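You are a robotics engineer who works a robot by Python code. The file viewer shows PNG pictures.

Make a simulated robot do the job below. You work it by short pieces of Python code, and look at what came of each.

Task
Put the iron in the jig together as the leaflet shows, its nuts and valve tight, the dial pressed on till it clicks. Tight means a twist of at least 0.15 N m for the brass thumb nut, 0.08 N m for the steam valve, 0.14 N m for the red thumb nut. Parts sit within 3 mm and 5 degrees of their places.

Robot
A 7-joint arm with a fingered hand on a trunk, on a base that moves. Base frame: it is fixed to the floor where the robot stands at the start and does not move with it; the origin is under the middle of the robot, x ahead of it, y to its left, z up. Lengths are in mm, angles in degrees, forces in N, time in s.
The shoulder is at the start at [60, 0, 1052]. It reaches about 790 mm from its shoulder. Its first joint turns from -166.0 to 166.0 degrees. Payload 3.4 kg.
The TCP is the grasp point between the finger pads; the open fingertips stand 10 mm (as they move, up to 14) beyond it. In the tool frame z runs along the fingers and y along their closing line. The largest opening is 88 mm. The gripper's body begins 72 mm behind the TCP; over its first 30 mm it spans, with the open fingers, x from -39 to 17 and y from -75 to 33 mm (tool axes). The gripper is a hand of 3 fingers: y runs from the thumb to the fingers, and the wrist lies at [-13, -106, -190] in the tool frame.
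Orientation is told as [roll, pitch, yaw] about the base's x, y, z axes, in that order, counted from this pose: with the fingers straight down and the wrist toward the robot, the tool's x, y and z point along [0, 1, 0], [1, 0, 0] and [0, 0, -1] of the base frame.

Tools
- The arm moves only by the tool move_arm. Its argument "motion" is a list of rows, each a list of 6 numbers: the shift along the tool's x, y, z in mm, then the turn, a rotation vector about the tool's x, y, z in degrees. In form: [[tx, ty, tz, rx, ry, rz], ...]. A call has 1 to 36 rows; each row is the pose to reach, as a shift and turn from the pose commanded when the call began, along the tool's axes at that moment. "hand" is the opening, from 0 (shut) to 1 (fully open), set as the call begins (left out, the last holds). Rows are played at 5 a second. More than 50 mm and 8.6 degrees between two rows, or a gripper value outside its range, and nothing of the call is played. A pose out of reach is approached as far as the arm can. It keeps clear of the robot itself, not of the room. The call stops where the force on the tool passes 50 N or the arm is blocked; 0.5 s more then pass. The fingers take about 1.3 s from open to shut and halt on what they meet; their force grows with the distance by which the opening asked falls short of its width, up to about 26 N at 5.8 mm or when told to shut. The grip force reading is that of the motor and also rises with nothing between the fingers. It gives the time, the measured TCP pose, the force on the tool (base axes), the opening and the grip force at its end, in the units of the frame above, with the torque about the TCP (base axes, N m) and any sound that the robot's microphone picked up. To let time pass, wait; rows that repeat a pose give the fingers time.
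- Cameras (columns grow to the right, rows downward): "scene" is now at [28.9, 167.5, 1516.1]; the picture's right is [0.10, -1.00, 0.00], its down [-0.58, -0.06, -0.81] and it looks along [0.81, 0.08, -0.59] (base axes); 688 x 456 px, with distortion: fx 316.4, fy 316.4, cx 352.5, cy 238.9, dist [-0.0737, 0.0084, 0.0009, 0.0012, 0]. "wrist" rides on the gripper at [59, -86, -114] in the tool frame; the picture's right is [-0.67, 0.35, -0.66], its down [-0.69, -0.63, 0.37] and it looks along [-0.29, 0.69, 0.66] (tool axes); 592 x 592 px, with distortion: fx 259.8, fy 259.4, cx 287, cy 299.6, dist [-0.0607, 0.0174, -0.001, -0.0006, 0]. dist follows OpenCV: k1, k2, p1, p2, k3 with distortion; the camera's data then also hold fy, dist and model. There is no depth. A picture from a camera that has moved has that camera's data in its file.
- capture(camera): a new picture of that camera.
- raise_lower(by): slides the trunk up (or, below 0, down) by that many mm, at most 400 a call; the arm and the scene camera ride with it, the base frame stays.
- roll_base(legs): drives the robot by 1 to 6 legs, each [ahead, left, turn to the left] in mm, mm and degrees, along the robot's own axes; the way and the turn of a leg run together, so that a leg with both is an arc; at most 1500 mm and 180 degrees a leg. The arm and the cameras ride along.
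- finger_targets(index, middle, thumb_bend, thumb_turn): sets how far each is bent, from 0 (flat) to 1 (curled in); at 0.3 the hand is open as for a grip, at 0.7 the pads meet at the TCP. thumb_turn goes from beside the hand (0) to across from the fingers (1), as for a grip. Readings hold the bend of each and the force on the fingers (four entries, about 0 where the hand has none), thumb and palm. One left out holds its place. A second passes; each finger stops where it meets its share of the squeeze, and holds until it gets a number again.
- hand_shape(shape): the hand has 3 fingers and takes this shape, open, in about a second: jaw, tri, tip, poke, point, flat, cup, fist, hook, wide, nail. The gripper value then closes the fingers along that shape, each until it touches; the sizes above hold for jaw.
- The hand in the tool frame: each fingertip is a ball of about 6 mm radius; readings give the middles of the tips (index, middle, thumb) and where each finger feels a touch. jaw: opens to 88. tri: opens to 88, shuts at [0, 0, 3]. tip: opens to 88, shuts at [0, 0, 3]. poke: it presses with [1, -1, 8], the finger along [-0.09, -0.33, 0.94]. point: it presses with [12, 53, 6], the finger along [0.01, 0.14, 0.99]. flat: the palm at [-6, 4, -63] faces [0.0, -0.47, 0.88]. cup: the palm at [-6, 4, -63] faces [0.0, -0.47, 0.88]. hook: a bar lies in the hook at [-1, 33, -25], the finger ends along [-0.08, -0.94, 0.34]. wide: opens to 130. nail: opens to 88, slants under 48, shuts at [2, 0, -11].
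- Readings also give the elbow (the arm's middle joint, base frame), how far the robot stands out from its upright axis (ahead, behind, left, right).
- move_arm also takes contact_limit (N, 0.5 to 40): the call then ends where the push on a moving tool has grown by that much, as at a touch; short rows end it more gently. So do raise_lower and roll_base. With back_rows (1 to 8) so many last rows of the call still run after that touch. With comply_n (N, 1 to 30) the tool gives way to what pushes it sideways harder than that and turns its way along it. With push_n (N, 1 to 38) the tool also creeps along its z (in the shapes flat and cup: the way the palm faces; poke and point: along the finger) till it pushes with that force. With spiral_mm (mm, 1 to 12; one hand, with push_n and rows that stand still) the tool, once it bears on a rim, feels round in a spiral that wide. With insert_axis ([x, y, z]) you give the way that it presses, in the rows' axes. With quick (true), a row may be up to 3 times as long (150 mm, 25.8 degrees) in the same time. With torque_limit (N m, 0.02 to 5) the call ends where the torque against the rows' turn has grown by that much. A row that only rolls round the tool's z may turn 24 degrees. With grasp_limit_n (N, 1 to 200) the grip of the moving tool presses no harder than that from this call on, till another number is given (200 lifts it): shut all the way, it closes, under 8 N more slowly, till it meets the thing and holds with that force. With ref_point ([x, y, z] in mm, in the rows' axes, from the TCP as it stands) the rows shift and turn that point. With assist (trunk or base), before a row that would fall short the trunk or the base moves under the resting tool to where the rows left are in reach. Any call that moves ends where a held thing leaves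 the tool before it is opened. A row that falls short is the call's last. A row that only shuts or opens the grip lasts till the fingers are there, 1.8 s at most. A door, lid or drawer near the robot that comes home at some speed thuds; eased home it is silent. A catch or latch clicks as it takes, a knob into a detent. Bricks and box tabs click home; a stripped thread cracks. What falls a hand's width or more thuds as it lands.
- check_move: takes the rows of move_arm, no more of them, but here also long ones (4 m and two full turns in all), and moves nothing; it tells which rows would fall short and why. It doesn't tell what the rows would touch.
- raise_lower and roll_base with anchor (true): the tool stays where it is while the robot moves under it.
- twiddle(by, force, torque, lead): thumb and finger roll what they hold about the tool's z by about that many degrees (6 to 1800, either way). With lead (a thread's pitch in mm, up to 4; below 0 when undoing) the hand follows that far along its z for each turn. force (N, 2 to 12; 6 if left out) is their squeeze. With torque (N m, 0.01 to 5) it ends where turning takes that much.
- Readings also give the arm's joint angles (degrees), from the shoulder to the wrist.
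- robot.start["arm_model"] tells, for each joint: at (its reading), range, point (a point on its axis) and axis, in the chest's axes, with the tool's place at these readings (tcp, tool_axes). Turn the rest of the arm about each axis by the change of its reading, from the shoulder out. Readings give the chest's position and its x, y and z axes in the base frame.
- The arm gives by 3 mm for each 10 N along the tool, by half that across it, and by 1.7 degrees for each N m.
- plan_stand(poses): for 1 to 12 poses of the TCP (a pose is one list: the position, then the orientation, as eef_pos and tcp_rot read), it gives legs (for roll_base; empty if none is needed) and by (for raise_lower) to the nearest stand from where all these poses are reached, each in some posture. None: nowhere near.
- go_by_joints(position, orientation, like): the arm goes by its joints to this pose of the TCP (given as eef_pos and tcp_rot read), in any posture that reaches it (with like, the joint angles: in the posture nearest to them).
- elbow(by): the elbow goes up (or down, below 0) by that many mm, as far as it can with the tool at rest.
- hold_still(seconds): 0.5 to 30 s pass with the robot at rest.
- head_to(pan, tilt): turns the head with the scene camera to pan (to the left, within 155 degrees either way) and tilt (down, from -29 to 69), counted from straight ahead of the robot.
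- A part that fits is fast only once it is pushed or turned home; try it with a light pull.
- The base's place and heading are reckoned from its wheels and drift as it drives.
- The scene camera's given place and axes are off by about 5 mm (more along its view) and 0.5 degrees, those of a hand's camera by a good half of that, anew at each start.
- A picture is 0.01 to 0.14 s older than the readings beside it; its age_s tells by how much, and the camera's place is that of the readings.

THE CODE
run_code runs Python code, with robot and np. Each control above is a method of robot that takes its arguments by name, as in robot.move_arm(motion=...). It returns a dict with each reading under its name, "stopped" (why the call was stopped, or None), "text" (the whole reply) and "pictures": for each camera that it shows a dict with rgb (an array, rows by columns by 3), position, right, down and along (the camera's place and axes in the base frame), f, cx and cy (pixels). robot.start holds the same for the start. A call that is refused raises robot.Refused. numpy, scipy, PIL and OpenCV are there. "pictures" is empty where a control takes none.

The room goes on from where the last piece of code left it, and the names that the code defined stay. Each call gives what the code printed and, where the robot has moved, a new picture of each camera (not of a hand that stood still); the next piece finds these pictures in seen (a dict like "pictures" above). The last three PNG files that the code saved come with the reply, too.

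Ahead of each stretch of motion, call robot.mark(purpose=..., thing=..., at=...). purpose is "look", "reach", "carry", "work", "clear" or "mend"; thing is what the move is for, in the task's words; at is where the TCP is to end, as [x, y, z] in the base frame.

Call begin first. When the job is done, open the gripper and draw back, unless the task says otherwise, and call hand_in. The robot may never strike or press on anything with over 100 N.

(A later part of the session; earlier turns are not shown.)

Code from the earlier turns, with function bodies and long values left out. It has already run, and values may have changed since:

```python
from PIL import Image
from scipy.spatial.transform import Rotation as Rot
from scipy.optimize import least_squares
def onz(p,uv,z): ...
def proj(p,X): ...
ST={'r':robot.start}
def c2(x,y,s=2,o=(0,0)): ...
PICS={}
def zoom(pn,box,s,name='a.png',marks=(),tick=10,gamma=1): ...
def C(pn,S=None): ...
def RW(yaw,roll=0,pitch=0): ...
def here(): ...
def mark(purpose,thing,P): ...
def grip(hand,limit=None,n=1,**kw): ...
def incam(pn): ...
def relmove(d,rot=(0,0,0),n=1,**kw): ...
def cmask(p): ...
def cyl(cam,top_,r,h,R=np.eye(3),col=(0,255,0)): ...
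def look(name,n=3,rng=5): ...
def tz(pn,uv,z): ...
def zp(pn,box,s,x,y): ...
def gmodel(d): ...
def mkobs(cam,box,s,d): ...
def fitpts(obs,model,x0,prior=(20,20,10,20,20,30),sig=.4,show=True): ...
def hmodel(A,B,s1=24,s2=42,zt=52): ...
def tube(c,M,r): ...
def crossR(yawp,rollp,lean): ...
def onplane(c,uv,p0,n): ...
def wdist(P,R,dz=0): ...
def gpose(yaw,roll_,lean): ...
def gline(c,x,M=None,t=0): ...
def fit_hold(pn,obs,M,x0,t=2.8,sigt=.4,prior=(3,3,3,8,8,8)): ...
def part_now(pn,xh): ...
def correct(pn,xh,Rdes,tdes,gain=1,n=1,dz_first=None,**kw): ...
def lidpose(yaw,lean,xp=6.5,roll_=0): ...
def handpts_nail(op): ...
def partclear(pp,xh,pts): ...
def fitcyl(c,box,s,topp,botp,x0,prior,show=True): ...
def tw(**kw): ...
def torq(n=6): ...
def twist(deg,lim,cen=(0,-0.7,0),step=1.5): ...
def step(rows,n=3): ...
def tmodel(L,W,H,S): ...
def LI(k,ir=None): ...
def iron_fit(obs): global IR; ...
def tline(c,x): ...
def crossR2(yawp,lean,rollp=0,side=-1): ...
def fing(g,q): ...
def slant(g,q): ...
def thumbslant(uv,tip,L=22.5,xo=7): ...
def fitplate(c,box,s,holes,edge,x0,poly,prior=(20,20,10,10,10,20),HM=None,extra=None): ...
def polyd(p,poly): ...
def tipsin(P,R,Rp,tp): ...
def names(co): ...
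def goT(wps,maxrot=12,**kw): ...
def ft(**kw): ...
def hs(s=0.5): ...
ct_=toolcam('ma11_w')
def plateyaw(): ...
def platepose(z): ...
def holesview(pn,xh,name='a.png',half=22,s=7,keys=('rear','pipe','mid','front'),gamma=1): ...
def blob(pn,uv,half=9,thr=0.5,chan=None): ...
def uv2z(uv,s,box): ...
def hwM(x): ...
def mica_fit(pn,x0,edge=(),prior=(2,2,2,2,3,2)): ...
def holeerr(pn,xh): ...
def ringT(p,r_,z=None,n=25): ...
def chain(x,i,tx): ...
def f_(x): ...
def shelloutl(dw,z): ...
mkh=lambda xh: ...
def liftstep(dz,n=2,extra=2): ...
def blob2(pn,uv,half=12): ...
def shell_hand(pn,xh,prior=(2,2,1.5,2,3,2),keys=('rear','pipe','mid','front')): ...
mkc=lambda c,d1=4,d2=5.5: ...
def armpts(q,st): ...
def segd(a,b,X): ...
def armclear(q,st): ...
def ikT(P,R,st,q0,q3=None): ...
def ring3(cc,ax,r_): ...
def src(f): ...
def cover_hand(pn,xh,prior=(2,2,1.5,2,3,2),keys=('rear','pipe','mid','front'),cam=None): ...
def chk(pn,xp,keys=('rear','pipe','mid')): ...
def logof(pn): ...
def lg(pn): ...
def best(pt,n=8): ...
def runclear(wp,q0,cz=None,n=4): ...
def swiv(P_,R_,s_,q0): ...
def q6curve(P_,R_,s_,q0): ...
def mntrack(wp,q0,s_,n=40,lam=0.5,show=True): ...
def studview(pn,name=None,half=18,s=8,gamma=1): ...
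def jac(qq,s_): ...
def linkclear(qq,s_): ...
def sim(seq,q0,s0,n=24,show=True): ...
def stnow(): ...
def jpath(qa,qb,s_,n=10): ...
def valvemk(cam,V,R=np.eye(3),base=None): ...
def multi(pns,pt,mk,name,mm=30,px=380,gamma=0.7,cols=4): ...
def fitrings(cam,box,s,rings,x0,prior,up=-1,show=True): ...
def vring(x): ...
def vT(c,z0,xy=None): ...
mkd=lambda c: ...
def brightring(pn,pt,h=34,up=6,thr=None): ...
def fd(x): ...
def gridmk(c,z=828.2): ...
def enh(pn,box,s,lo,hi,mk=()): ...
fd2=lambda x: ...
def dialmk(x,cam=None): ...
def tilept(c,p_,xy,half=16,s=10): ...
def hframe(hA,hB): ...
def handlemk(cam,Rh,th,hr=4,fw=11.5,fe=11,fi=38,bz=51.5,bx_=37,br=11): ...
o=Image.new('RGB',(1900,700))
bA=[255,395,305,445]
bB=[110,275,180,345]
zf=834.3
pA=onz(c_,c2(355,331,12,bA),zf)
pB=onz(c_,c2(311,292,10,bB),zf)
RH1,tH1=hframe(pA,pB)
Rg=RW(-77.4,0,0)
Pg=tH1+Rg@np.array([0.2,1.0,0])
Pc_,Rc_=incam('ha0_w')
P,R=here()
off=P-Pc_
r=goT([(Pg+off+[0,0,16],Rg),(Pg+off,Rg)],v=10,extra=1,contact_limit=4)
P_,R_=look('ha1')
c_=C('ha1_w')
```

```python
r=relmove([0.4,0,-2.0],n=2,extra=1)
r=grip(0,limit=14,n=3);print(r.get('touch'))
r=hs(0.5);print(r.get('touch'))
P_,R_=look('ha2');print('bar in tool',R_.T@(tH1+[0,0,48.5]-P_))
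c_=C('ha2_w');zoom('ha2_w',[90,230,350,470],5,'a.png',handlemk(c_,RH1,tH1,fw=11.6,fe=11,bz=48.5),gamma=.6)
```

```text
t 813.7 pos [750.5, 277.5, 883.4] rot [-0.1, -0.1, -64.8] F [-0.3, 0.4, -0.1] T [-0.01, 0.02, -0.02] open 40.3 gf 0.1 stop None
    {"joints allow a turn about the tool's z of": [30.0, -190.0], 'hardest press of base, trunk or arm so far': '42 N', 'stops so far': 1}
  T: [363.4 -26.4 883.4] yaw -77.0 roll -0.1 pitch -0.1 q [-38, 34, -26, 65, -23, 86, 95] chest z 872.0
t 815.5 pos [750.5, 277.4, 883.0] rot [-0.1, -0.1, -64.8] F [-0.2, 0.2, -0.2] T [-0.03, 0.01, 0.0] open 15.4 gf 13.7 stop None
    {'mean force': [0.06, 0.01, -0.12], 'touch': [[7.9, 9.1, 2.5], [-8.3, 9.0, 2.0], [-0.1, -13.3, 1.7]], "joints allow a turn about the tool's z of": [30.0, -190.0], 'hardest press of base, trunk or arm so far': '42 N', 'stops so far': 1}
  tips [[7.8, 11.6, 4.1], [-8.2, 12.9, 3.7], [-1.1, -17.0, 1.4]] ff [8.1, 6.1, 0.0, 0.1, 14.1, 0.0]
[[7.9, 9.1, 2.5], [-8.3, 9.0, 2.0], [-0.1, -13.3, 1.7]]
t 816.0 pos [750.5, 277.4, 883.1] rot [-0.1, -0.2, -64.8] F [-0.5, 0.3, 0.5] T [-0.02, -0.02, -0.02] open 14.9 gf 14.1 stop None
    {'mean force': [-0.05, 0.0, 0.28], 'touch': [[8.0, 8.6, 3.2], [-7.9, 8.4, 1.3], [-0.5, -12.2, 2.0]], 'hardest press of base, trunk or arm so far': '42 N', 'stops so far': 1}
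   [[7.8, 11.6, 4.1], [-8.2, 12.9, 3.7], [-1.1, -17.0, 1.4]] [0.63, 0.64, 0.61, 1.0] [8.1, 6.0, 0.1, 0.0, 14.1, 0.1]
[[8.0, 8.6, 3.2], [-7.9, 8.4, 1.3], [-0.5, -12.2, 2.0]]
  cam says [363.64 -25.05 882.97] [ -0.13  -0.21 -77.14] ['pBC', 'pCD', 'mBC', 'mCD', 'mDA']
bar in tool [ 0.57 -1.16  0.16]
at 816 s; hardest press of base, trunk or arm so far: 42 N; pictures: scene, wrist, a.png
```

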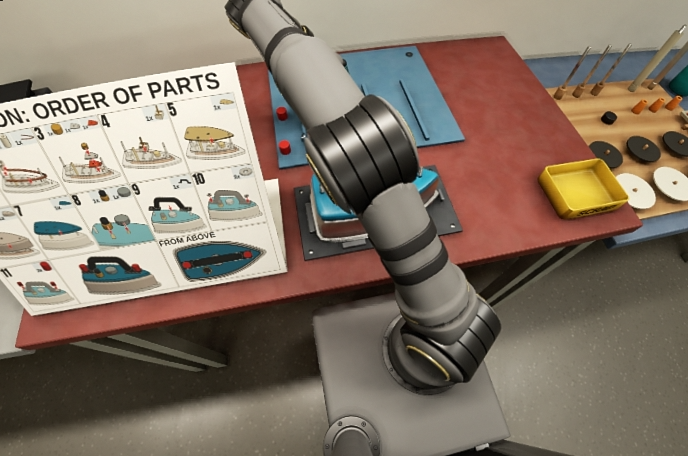

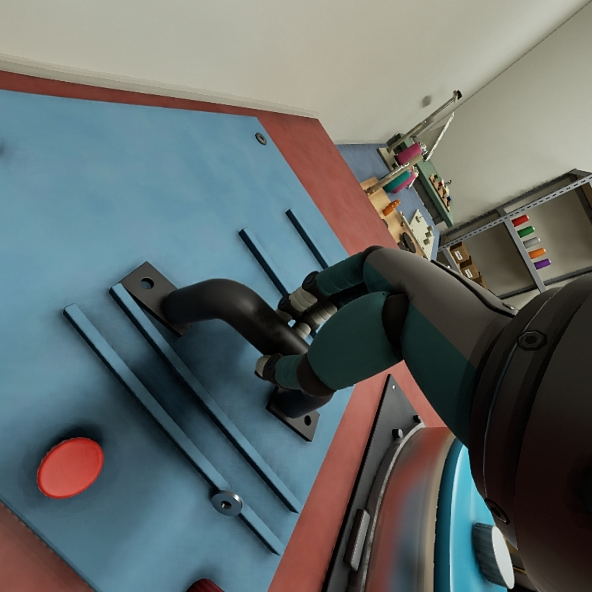

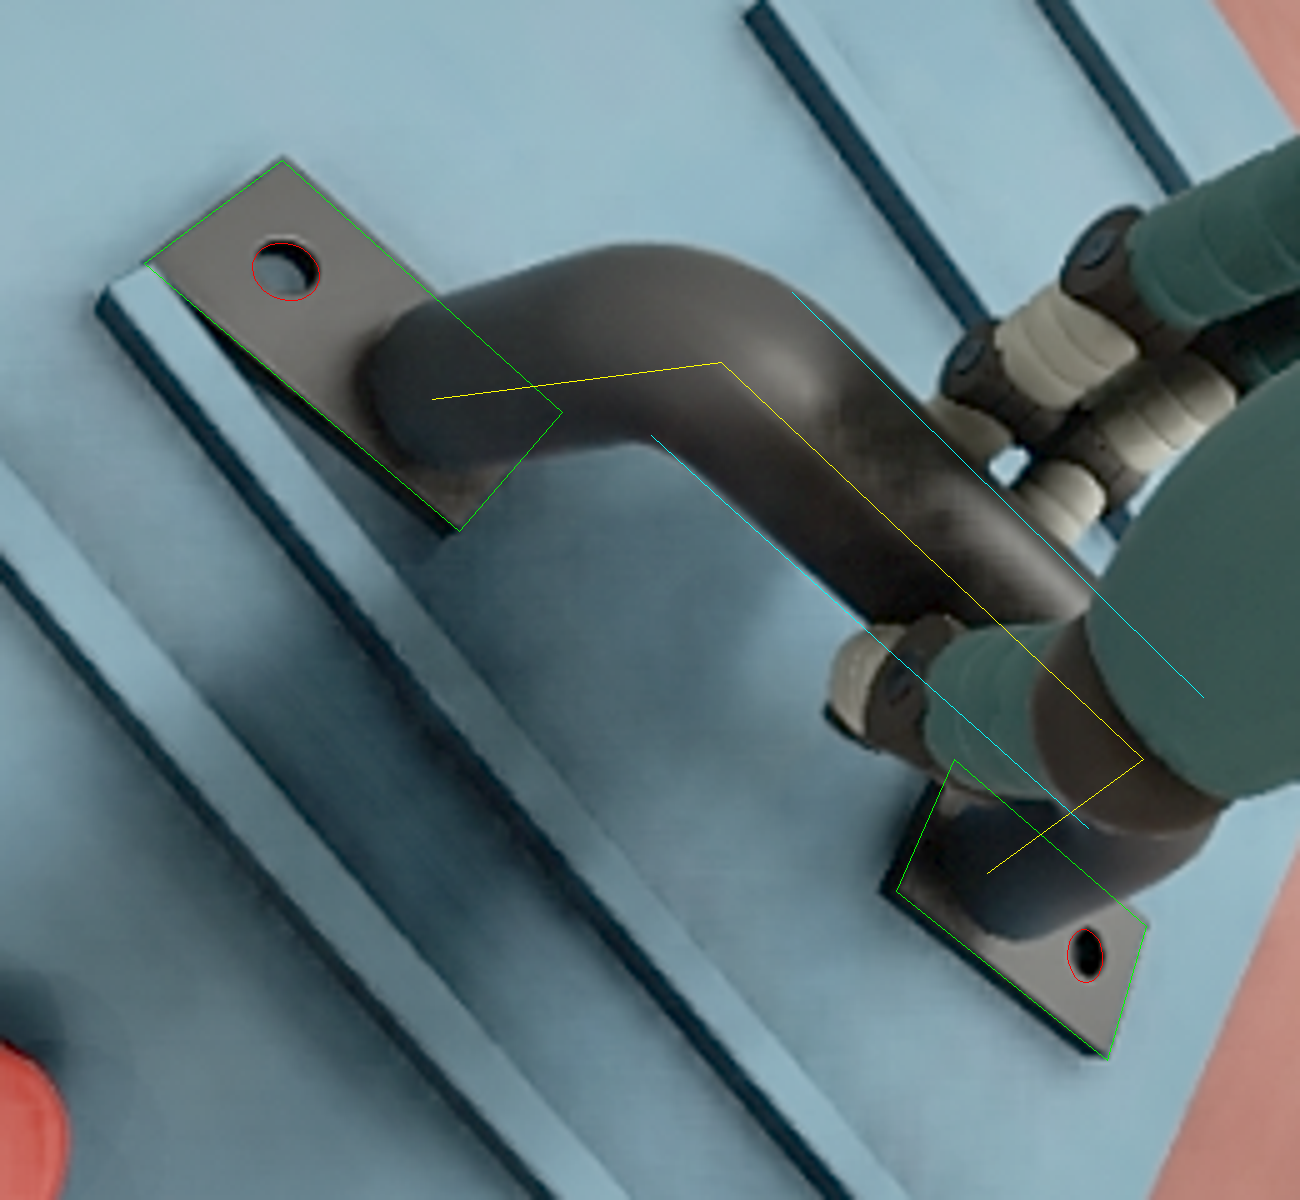

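```python
mark('carry','handle',(127,-54,985))
r=relmove([0,0,14],n=3,extra=1);print(r['stopped'],r['fingertips'],r['finger forces'],r.get('touch'),r.get('mean force'))
P_,R_=look('ha3')
Pc_,Rc_=incam('ha2_w');RHt=Rc_.T@RH1;tHt=Rc_.T@(tH1-Pc_);print(RHt.round(3),tHt.round(2))
hbox=[90,230,350,470]
zoom('ha3_w',hbox,5,'a.png',handlemk(ct_,RHt,tHt,fw=11.6,fe=11,bz=48.8),gamma=.6)
```

```text
t 817.1 pos [752.2, 277.9, 895.9] rot [-0.2, -0.2, -65.0] F [-0.1, 0.5, -0.1] T [-0.01, 0.02, 0.01] open 14.9 gf 14.1 stop None
    {'touch': [[7.7, 8.9, 2.8], [-8.0, 9.4, 2.4], [0.0, -12.6, 2.2]], "joints allow a turn about the tool's z of": [20.0, -190.0], 'hardest press of base, trunk or arm so far': '42 N', 'stops so far': 1}
  T: [365.2 -26.3 895.9] yaw -77.2 roll -0.2 pitch -0.2 q [-38, 34, -26, 62, -23, 89, 94] chest z 872.0
None [[7.8, 11.6, 4.1], [-8.2, 12.9, 3.7], [-1.1, -17.0, 1.4]] [7.9, 6.3, 0.0, 0.0, 14.0, 0.0] [[7.7, 8.9, 2.8], [-8.0, 9.4, 2.4], [0.0, -12.6, 2.2]] None
  cam says [364.47 -25.62 896.5 ] [ -0.15  -0.15 -77.19] ['pBC', 'pCD', 'mBC', 'mCD', 'mDA']
[[ 1.  0. -0.]
 [ 0. -1.  0.]
 [-0. -0. -1.]] [ 0.68 -1.33 48.66]
at 817 s; hardest press of base, trunk or arm so far: 42 N; pictures: scene, wrist, a.png
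```

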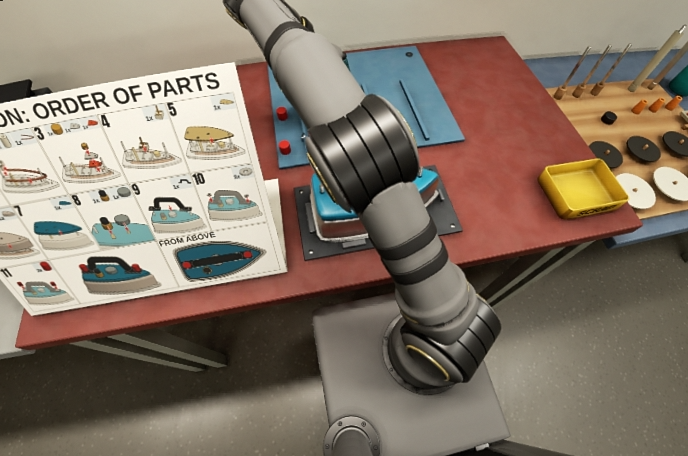

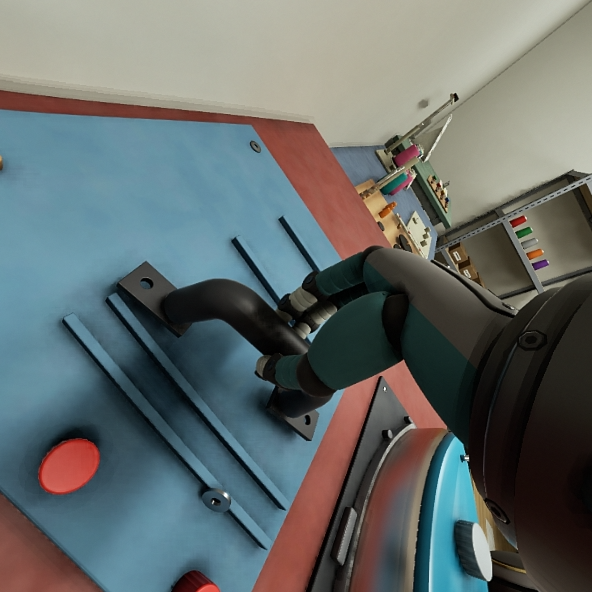

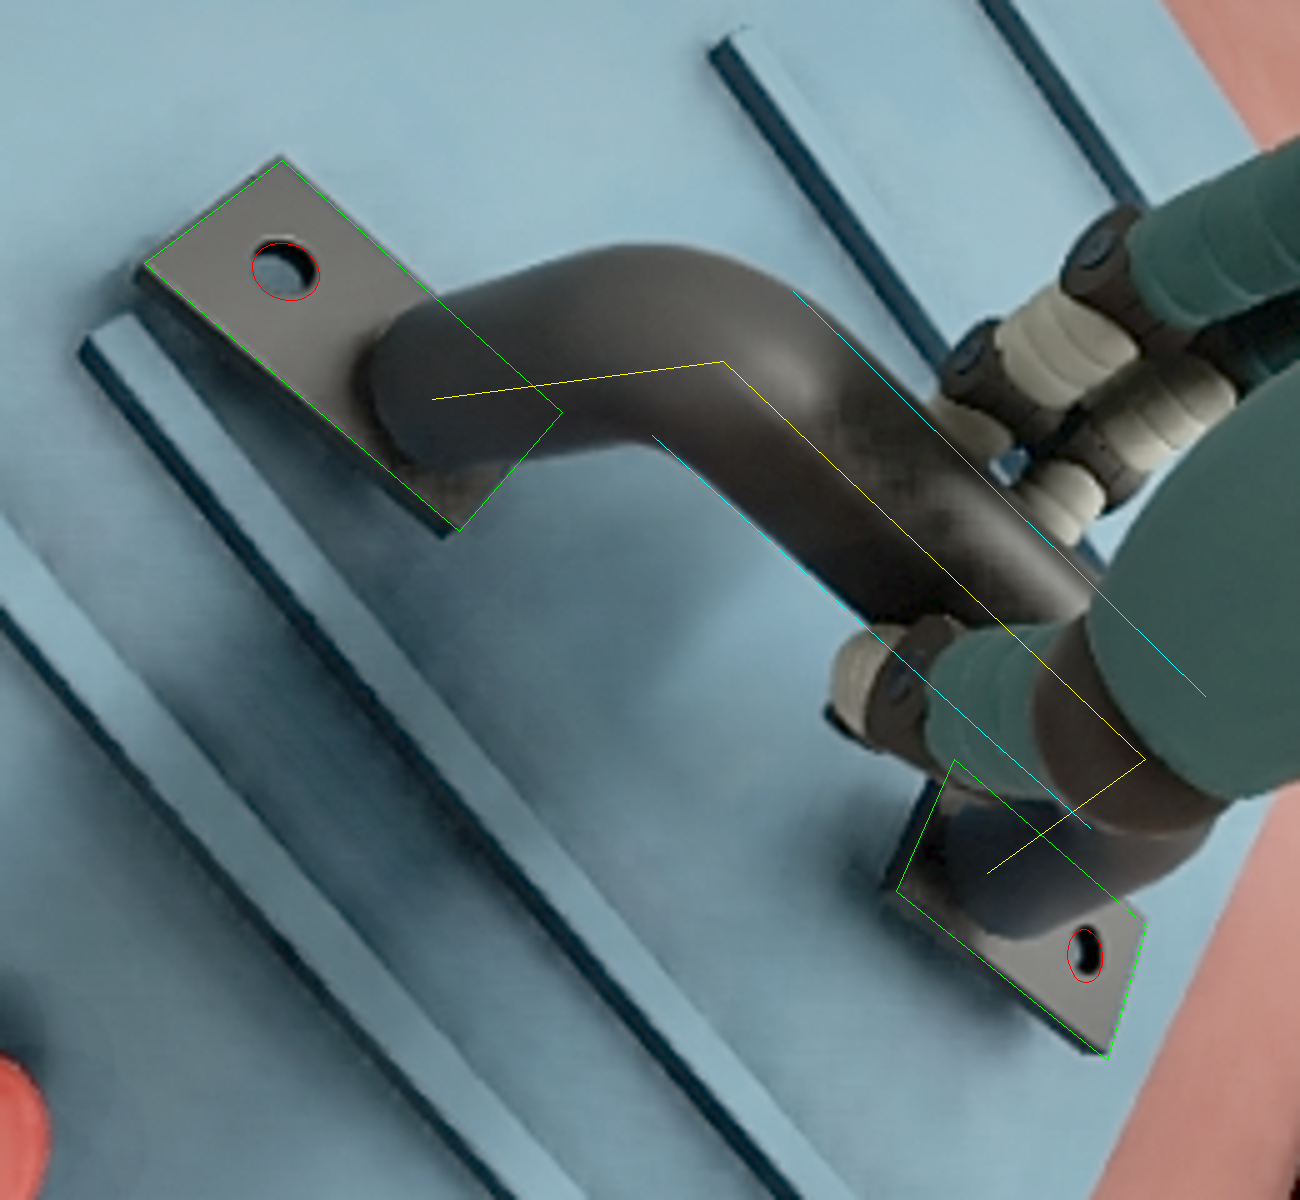

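```python
q_=np.array(ST['r']['joint angles']);s_=stnow()
seq=[((360,-36,925),RW(-76,0,0)),((335,-65,965),RW(-62,0,0)),((240,-80,995),RW(-25,0,0)),((150,-58,995),RW(0,0,0)),((127,-54.5,982),RW(0.7,0,0))]
sim(seq,q_,s_)
r=goT(seq,maxrot=85,v=28,w=6,blend=0.7,extra=1)
print(r['stopped'],r['fingertips'],r['finger forces'],r.get('touch'))
P_,R_=look('ha4')
zoom('ha4_w',hbox,5,'a.png',handlemk(ct_,RHt,tHt,fw=11.6,fe=11,bz=48.8),gamma=.6);studview('ha4_w','b.png',half=16,s=10,gamma=.8)
```

```text
[360. -36. 925.] [  0.   0. -76.] [-173. -109.    1.  872.] q [-37  31 -26  61 -24  91  90] elbow [  24.  -23. 1080.] leaflet,table [24 57] q6min 89 lim 24 err 0.0
[335. -65. 965.] [  0.   0. -62.] [-173. -109.    1.  872.] q [-39  16 -26  75 -29  83  78] elbow [ -25.  -57. 1115.] leaflet,table [41 57] q6min 83 lim 25 err 0.0
[240. -80. 995.] [  0.   0. -25.] [-173. -109.    1.  872.] q [-44 -20 -23 105 -36  70  52] elbow [-146. -162. 1127.] leaflet,table [62 57] q6min 70 lim 33 err 0.0
[150. -58. 995.] [0. 0. 0.] [-173. -109.    1.  872.] q [-50 -43 -18 119 -34  72  36] elbow [-202. -235. 1084.] leaflet,table [69 57] q6min 70 lim 28 err 0.0
[127. -54. 982.] [0. 0. 1.] [-173. -109.    1.  872.] q [-50 -48 -14 124 -33  73  38] elbow [-216. -246. 1071.] leaflet,table [131  57] q6min 72 lim 23 err 0.0
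t 821.5 pos [522.4, 200.0, 981.1] rot [0.2, -0.1, 12.8] F [-0.5, -0.3, -0.4] T [0.01, 0.03, -0.01] open 14.9 gf 13.7 stop None
    {'touch': [[7.2, 9.0, 3.5], [-7.4, 8.8, 1.5], [-0.7, -13.1, 0.3]], "joints allow a turn about the tool's z of": [100.0, -140.0], 'hardest press of base, trunk or arm so far': '42 N', 'stops so far': 1}
  T: [124.1 -53.8 981.1] yaw 0.6 roll 0.2 pitch -0.1 q [-51, -49, -15, 125, -34, 73, 39] chest z 872.4
None [[6.8, 12.0, 4.0], [-8.2, 12.9, 3.7], [0.3, -16.2, 2.0]] [7.9, 5.9, 0.0, 0.0, 13.7, 0.1] [[7.2, 9.0, 3.5], [-7.4, 8.8, 1.5], [-0.7, -13.1, 0.3]]
  cam says [124.15 -53.36 981.6 ] [ 0.24 -0.08  0.49] ['pAB', 'pCD', 'pDA', 'mAB', 'mDA']
at 822 s; hardest press of base, trunk or arm so far: 42 N; pictures: scene, wrist, a.png, b.png
```

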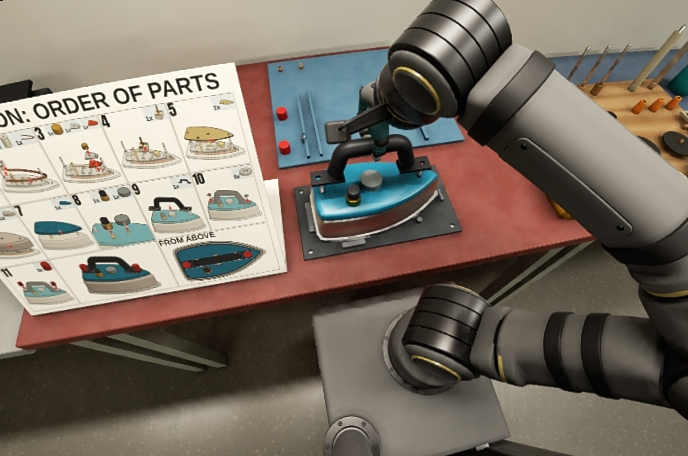

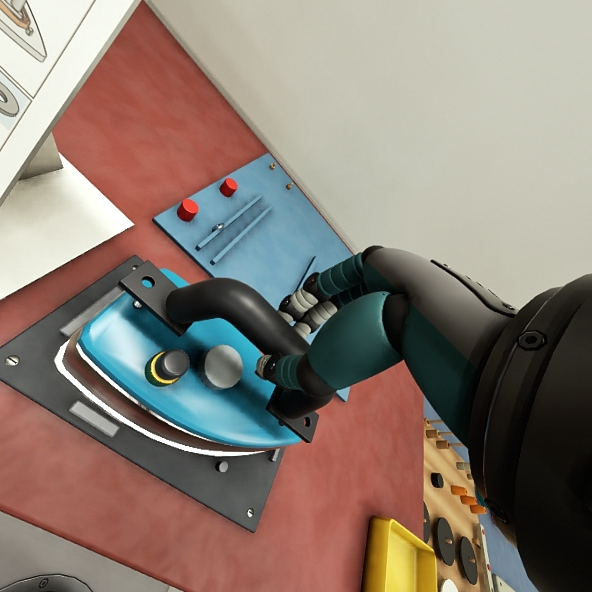

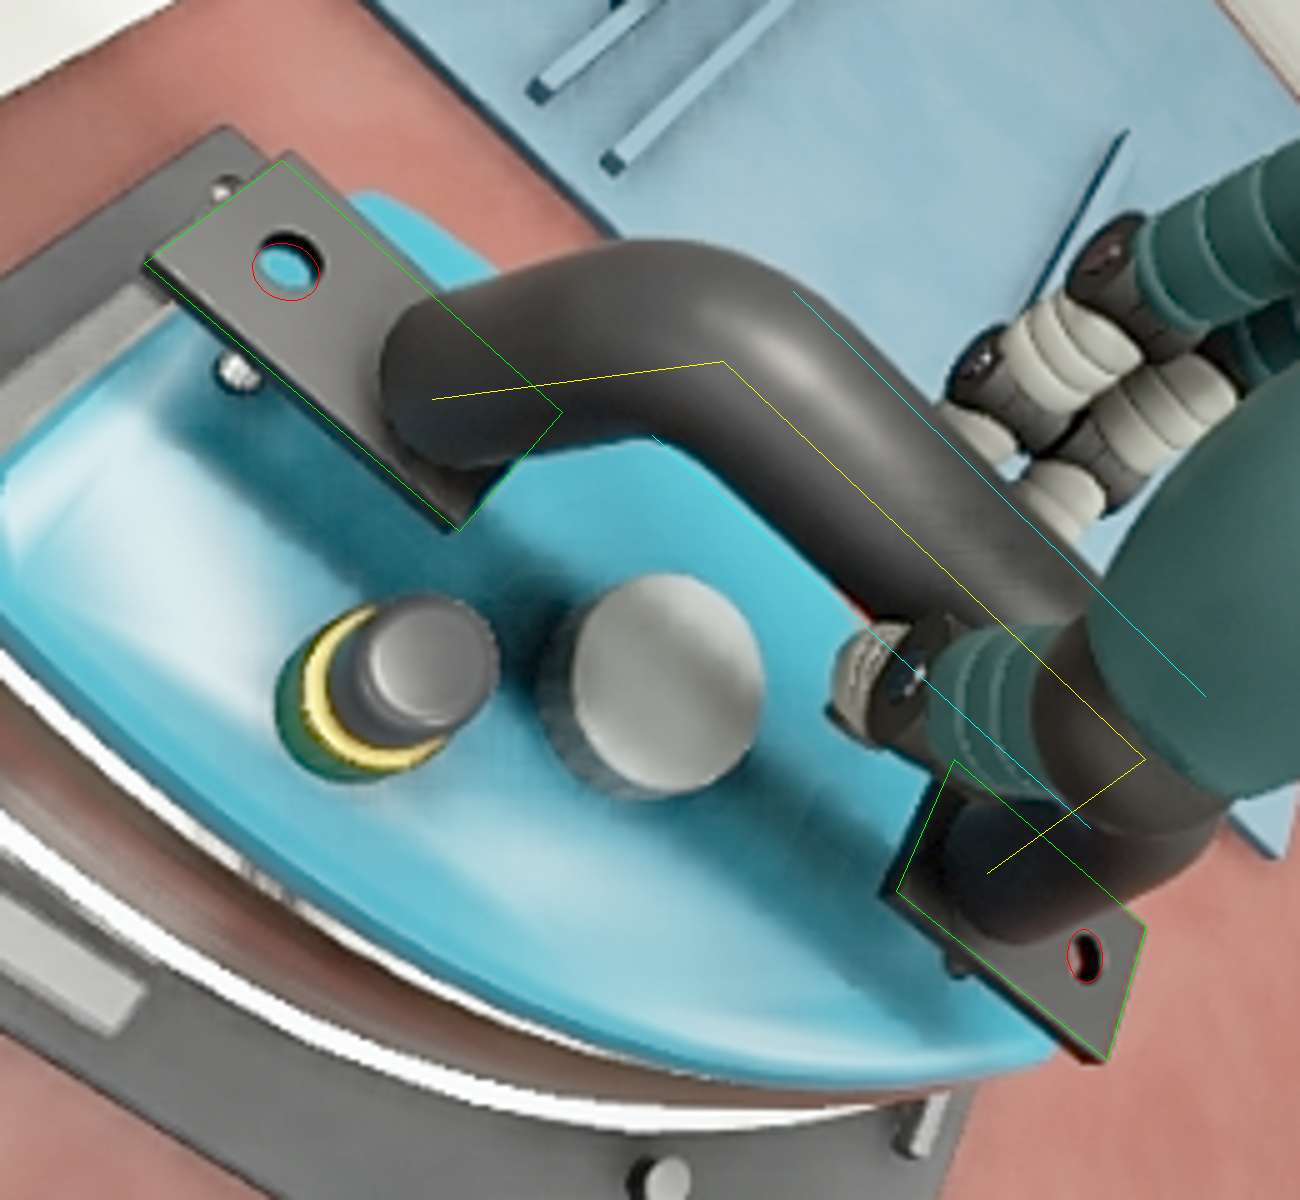

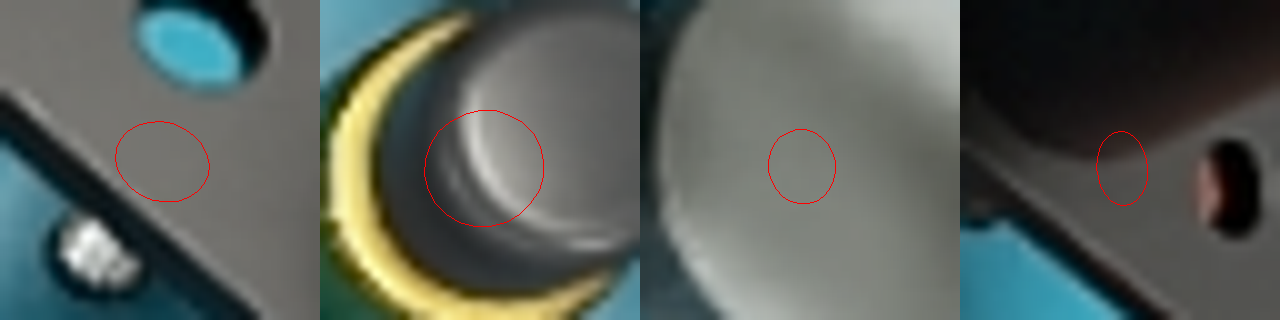

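```python
bA=[275,390,325,450];bB=[110,252,195,342]
o=Image.new('RGB',(1500,900))
o.paste(zoom('ha4_w',bA,12,None,[],gamma=.5),(0,0));o.paste(zoom('ha4_w',bB,10,None,[],gamma=.6),(620,0));o.save('a.png')
studview('db1_w','b.png',half=16,s=10,gamma=.8)
c_=C('ha4_w')
mk=cyl(c_,np.r_[platepose(0)[1][:2],910.3],16.8,12)+vT(c_,896)+cyl(c_,LI('rs:stud'),3,19.8,col=(255,0,0))+cyl(c_,LI('fs:stud'),3,19.8,col=(255,0,0))
zoom('ha4_w',[120,280,320,440],7,'c.png',mk,gamma=.7)
```

```text
at 822 s; hardest press of base, trunk or arm so far: 42 N; pictures: a.png, b.png, c.png
```

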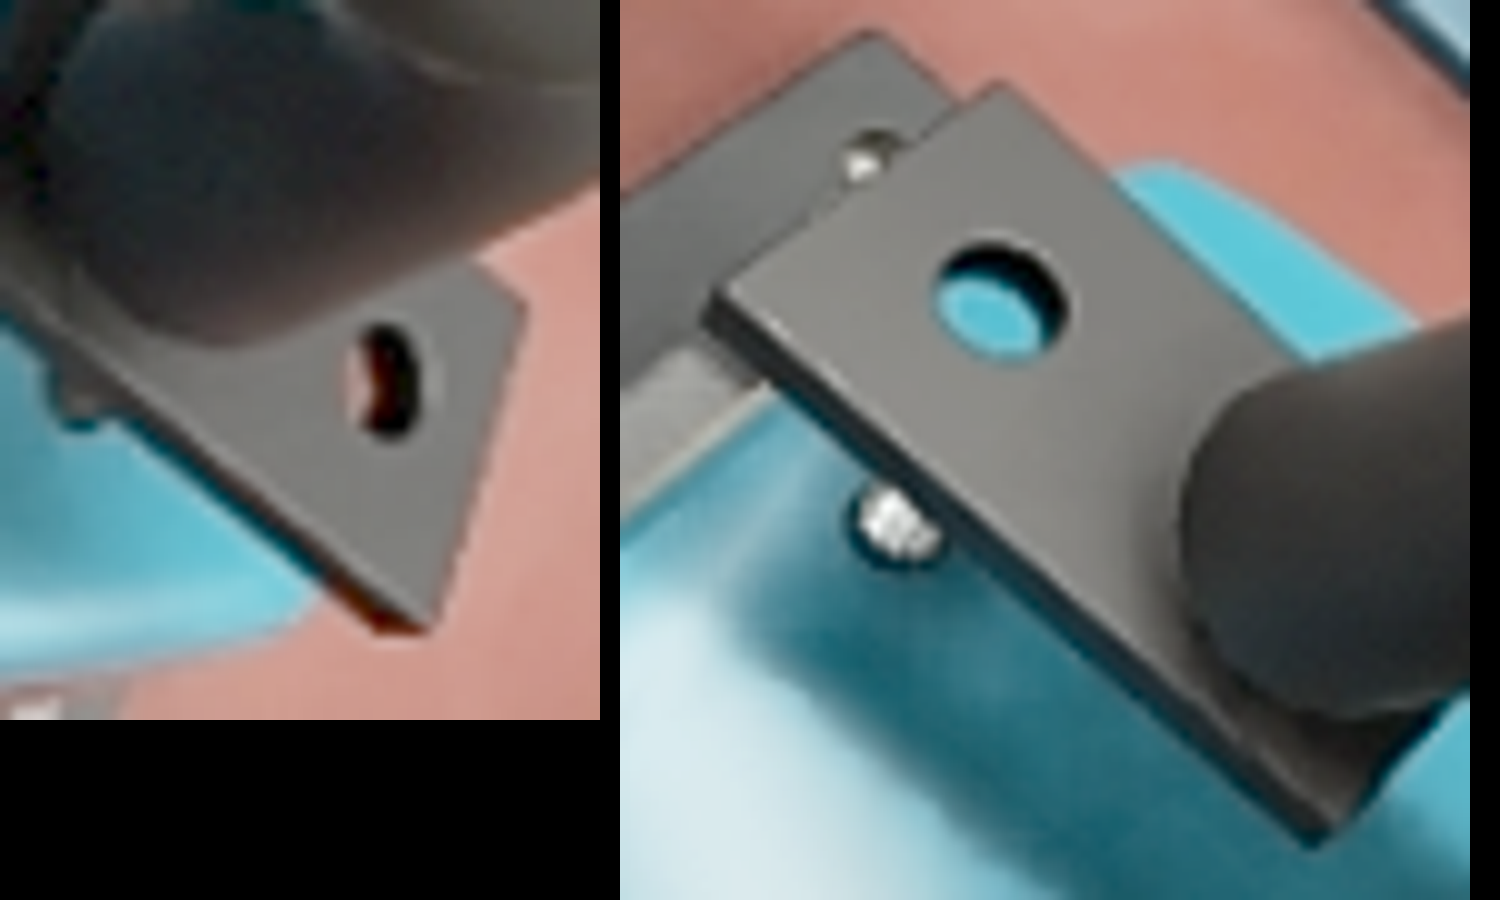

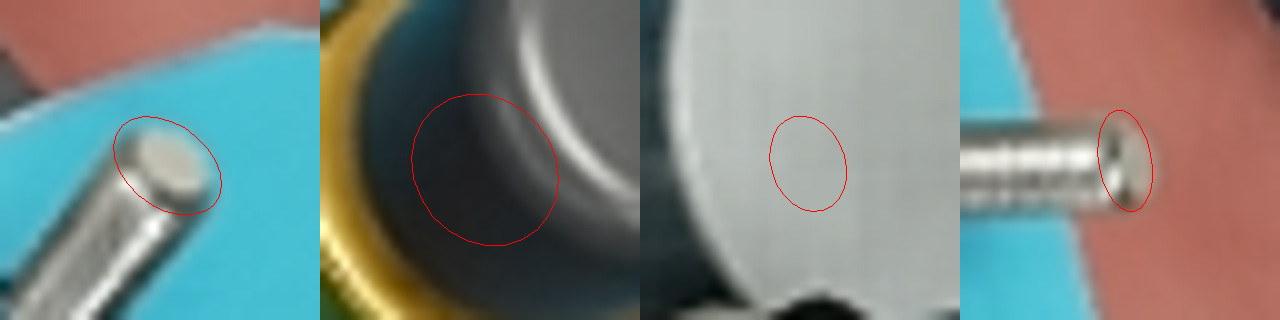

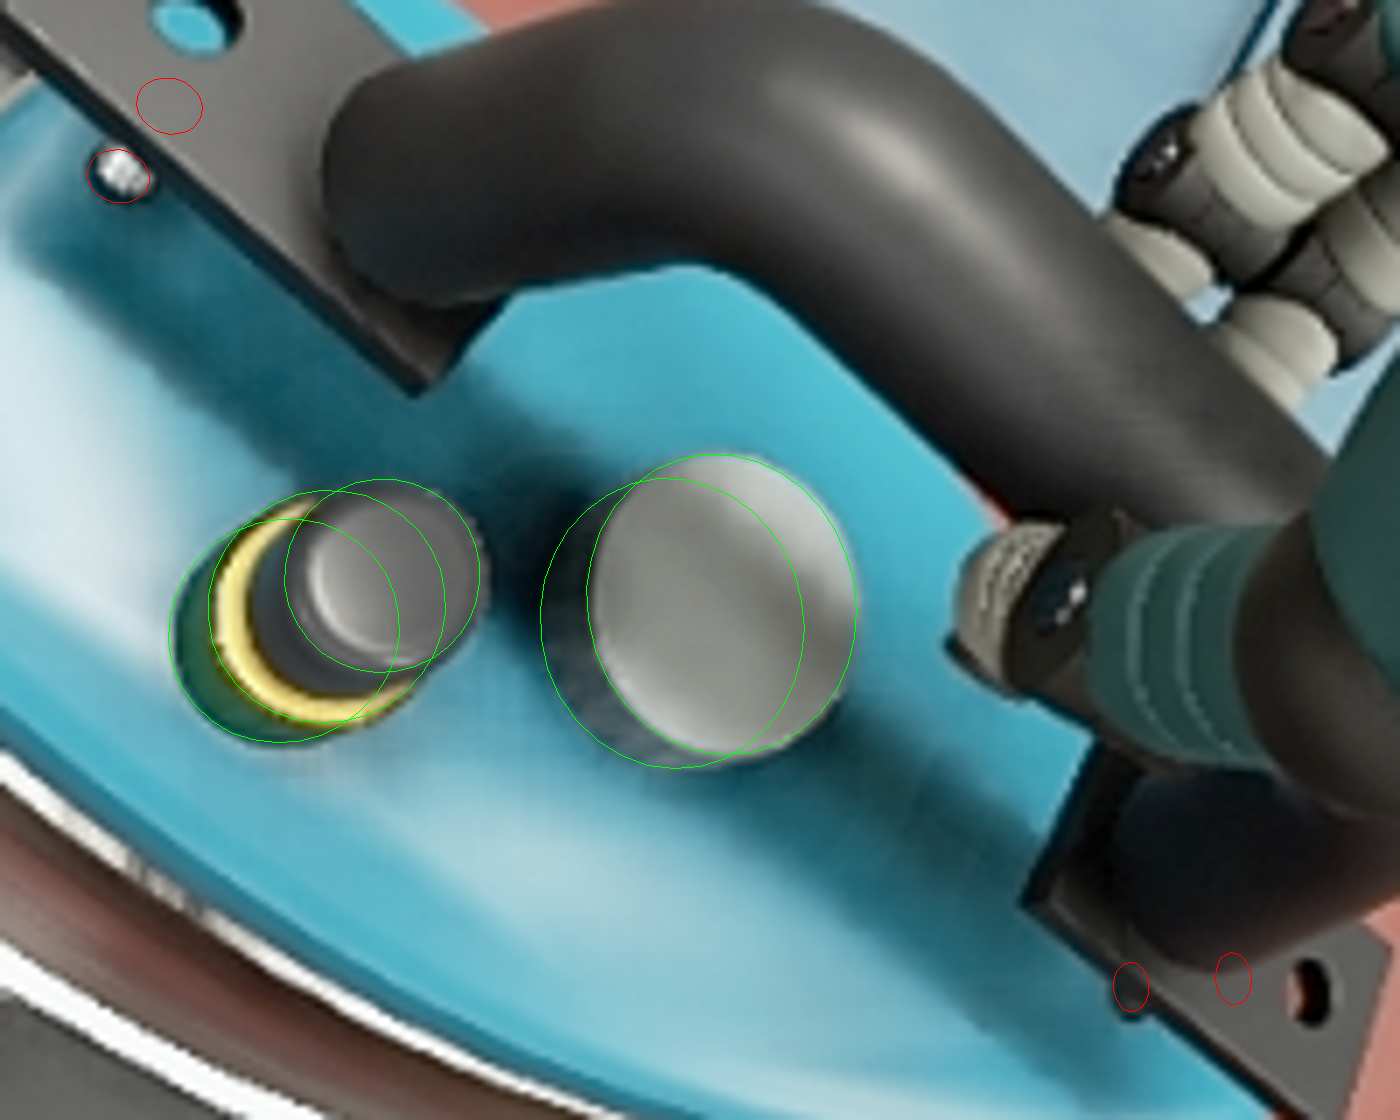

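```python
HM={'hA':(-79,0,0),'hB':(79,0,0),'a1':(-90.2,-11.6,0),'a2':(-90.2,11.6,0),'b1':(90.2,-11.6,0),'b2':(90.2,11.6,0),'bi':(41,11.6,0)}
bar0=tHt+RHt@np.array([0,0,49.0])
def hfit(ob,prior=(1.0,0.7,0.7,3,3,3)):
    def geo(x):
        Rr=Rot.from_rotvec(x[3:],degrees=True).as_matrix()@RHt;return Rr,bar0+x[:3]-Rr@np.array([0,0,49.0])
    def f(x):
        Rr,t=geo(x);return np.r_[np.concatenate([(proj(ct_,Rr@np.array(HM[k],float)+t)[0]-np.array(uv))/(.25 if k[0]=='h' else .4) for k,uv in ob.items()]),x/np.array(prior)]
    s=least_squares(f,np.zeros(6),loss='soft_l1');print('hfit',s.x.round(2),'res',s.fun[:-6].round(1),'sd',np.sqrt(np.diag(np.linalg.inv(s.jac.T@s.jac))).round(2));return geo(s.x)
ob={'hA':c2(385,381,12,bA),'a1':c2(527,302,12,bA),'a2':c2(432,625,12,bA),'hB':c2(381,302,10,bB),'b1':c2(382,81,10,bB),'b2':c2(100,291,10,bB),'bi':c2(715,822,10,bB)}
RHt2,tHt2=hfit(ob)
def holes(pn,Rr,t):
    Pc_,Rc_=incam(pn);return [Pc_+Rc_@(t+Rr@np.array([s*79,0,-5.5])) for s in (1,-1)],Rc_@Rr
(hb_,ha_),Rw_=holes('ha4_w',RHt2,tHt2);print('rear hole',hb_.round(2),LI('rs:stud'),'front hole',ha_.round(2),LI('fs:stud'));print(Rw_.round(3))
```

```text
hfit [ 0.99 -0.13  0.13 -1.03 -0.36  0.79] res [-1.3 -2.3  1.6  1.4  0.2  0.6  0.7  0.5 -1.3  0.2 -0.5 -2.   1.1  0.3] sd [0.49 0.64 0.41 0.83 0.4  0.22]
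rear hole [124.44  27.2  927.36] [124.33  24.55 915.85] front hole [ 122.98 -130.8   927.28] [ 126.58 -133.41  915.85]
[[ 0.01 -1.   -0.02]
 [ 1.    0.01 -0.  ]
 [ 0.   -0.02  1.  ]]
at 822 s; hardest press of base, trunk or arm so far: 42 N; pictures: none, as the robot has not moved
```

```python
def hcorr(pn,Rr,t,gap):
    (hb_,ha_),Rw_=holes(pn,Rr,t);rs,fs=LI('rs:stud'),LI('fs:stud');Pc_,Rc_=incam(pn)
    an=lambda d:np.degrees(np.arctan2(d[1],d[0]))
    dy=an(rs-fs)-an(hb_-ha_);c=(hb_+ha_)/2;tg=(rs+fs)/2+[0,0,gap]
    Rr_=Rot.from_rotvec([0,0,dy],degrees=True).as_matrix();Pn=tg+Rr_@(Pc_-c)
    print('  rear',(hb_-rs).round(2),'front',(ha_-fs).round(2),'-> d',(Pn-Pc_).round(2),'yaw %.2f'%dy);return Pn-Pc_,dy
d_,dy=hcorr('ha4_w',RHt2,tHt2,3.0)
r=relmove(d_,(0,0,dy),n=3,extra=1)
P_,R_=look('ha5')
o=Image.new('RGB',(1500,900))
o.paste(zoom('ha5_w',bA,12,None,handlemk(ct_,RHt2,tHt2,fw=11.6,fe=11.2,hr=3.75)[:4],gamma=.5),(0,0));o.paste(zoom('ha5_w',bB,10,None,handlemk(ct_,RHt2,tHt2,fw=11.6,fe=11.2,hr=3.75)[:4],gamma=.6),(620,0));o.save('a.png')
d_,dy=hcorr('ha5_w',RHt2,tHt2,3.0)
```

```text
rear [ 0.11  2.64 11.51] front [-3.6   2.61 11.43] -> d [ 1.78 -2.62 -8.47] yaw 1.35
t 822.6 pos [524.7, 196.7, 973.7] rot [0.2, -0.2, 14.2] F [0.1, 1.1, -1.6] T [-0.02, -0.01, 0.0] open 14.2 gf 13.9 stop None
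    {'touch': [[7.5, 9.7, 2.0], [-7.8, 9.0, 2.4], [-1.2, -12.4, 2.0]], "joints allow a turn about the tool's z of": [110.0, -140.0], 'hardest press of base, trunk or arm so far': '42 N', 'stops so far': 1}
  T: [125.6 -57.6 973.7] yaw 2.0 roll 0.2 pitch -0.2 q [-51, -50, -16, 126, -35, 72, 38] chest z 872.3
  cam says [127.01 -56.68 973.71] [ 0.16 -0.23  1.85] ['pAB', 'pCD', 'pDA', 'mAB', 'mCD', 'mDA']
  rear [ 1.2  -0.77  3.5 ] front [ 1.25 -0.79  3.65] -> d [-1.23  0.78 -0.58] yaw -0.02
at 823 s; hardest press of base, trunk or arm so far: 42 N; pictures: scene, wrist, a.png
```

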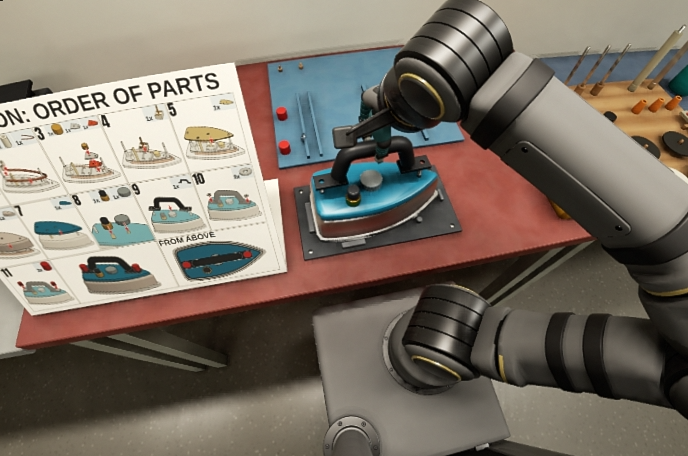

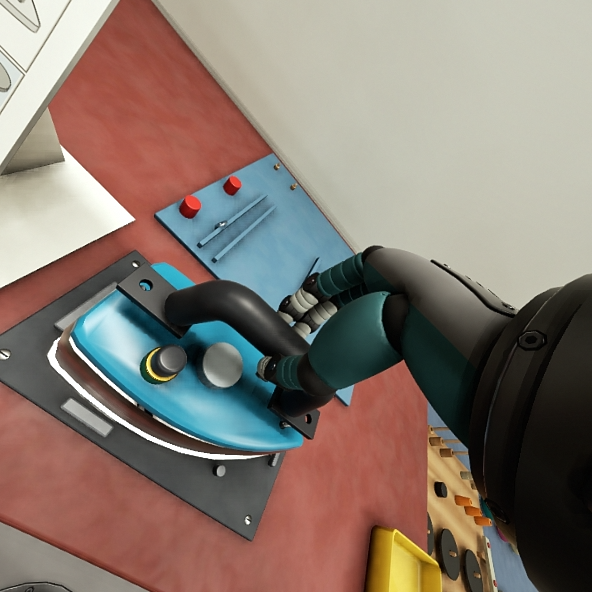

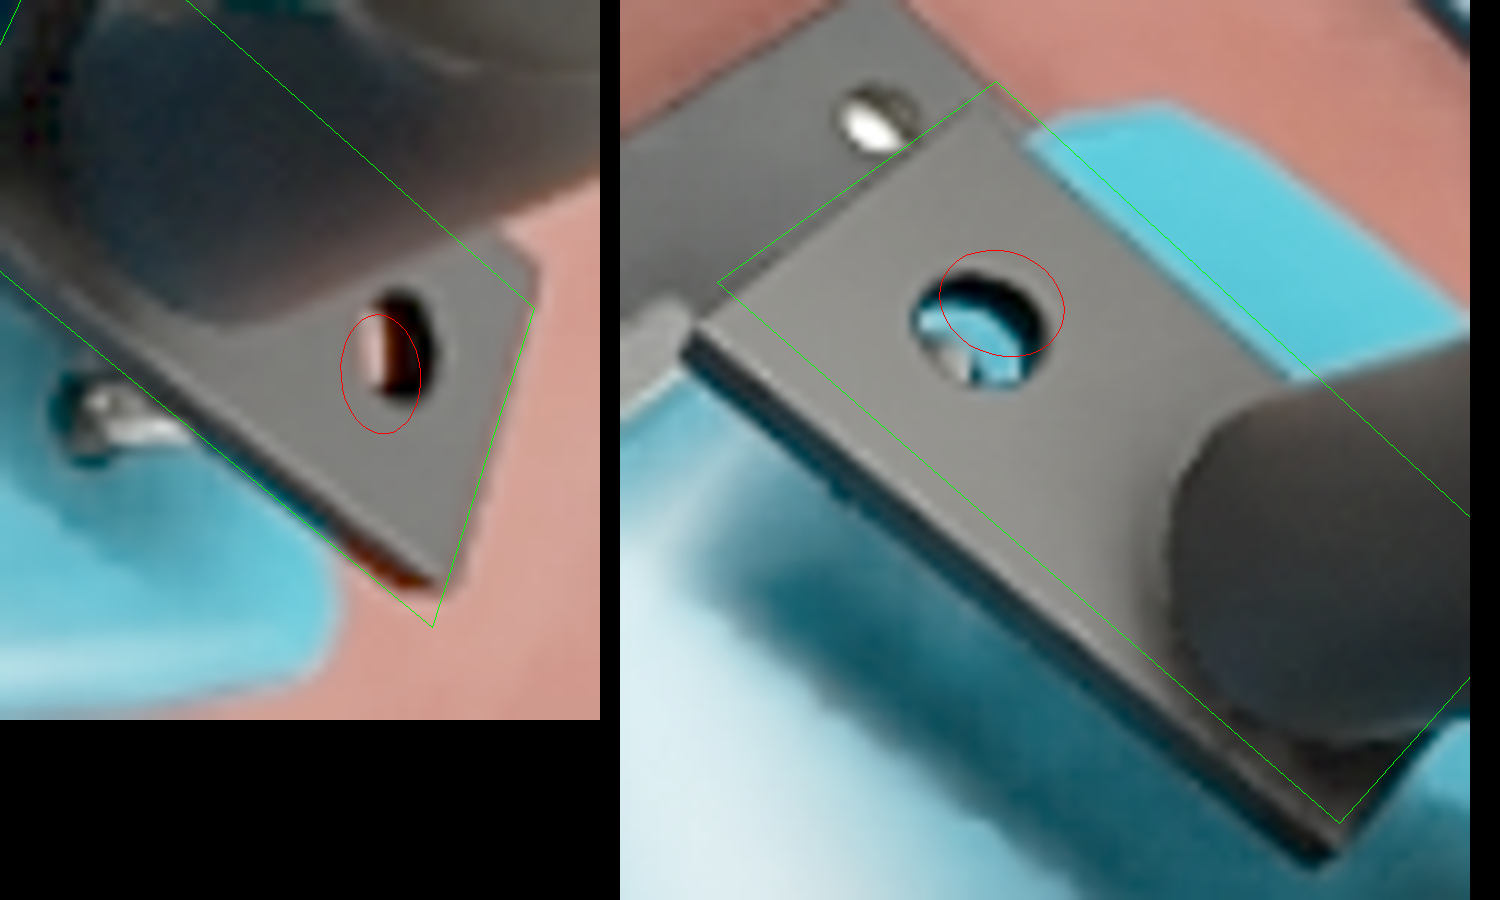

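```python
P_,R_=look('ha6')
o=Image.new('RGB',(1500,900))
o.paste(zoom('ha6_w',bA,12,None,[],gamma=.5),(0,0));o.paste(zoom('ha6_w',bB,10,None,[],gamma=.6),(620,0));o.save('a.png')
print(np.abs(PICS['ha6_w']['rgb'].astype(float)-PICS['ha5_w']['rgb'])[270:300,130:165].mean())
ob={'hA':c2(398,349,12,bA),'a1':c2(541,268,12,bA),'a2':c2(452,592,12,bA),'hB':c2(359,331,10,bB),'b2':c2(76,326,10,bB),'bi':c2(718,850,10,bB)}
RHt3,tHt3=hfit(ob)
d_,dy=hcorr('ha5_w',RHt3,tHt3,3.0)
```

```text
cam says [127.02 -56.68 973.72] [ 0.16 -0.23  1.86] ['pAB', 'pCD', 'pDA', 'mAB', 'mCD', 'mDA']
5.758412698412698
hfit [ 0.12 -0.01 -0.09 -0.61 -0.06 -1.17] res [-0.7 -1.3  0.6  1.2  0.2  0.3  0.6  0.9 -1.3 -1.   0.2 -0.1] sd [0.37 0.61 0.45 0.75 0.35 0.19]
  rear [-1.77 -1.44  4.08] front [ 3.69 -1.29  3.48] -> d [-0.99  1.34 -0.78] yaw -1.98
at 823 s; hardest press of base, trunk or arm so far: 42 N; pictures: a.png
```

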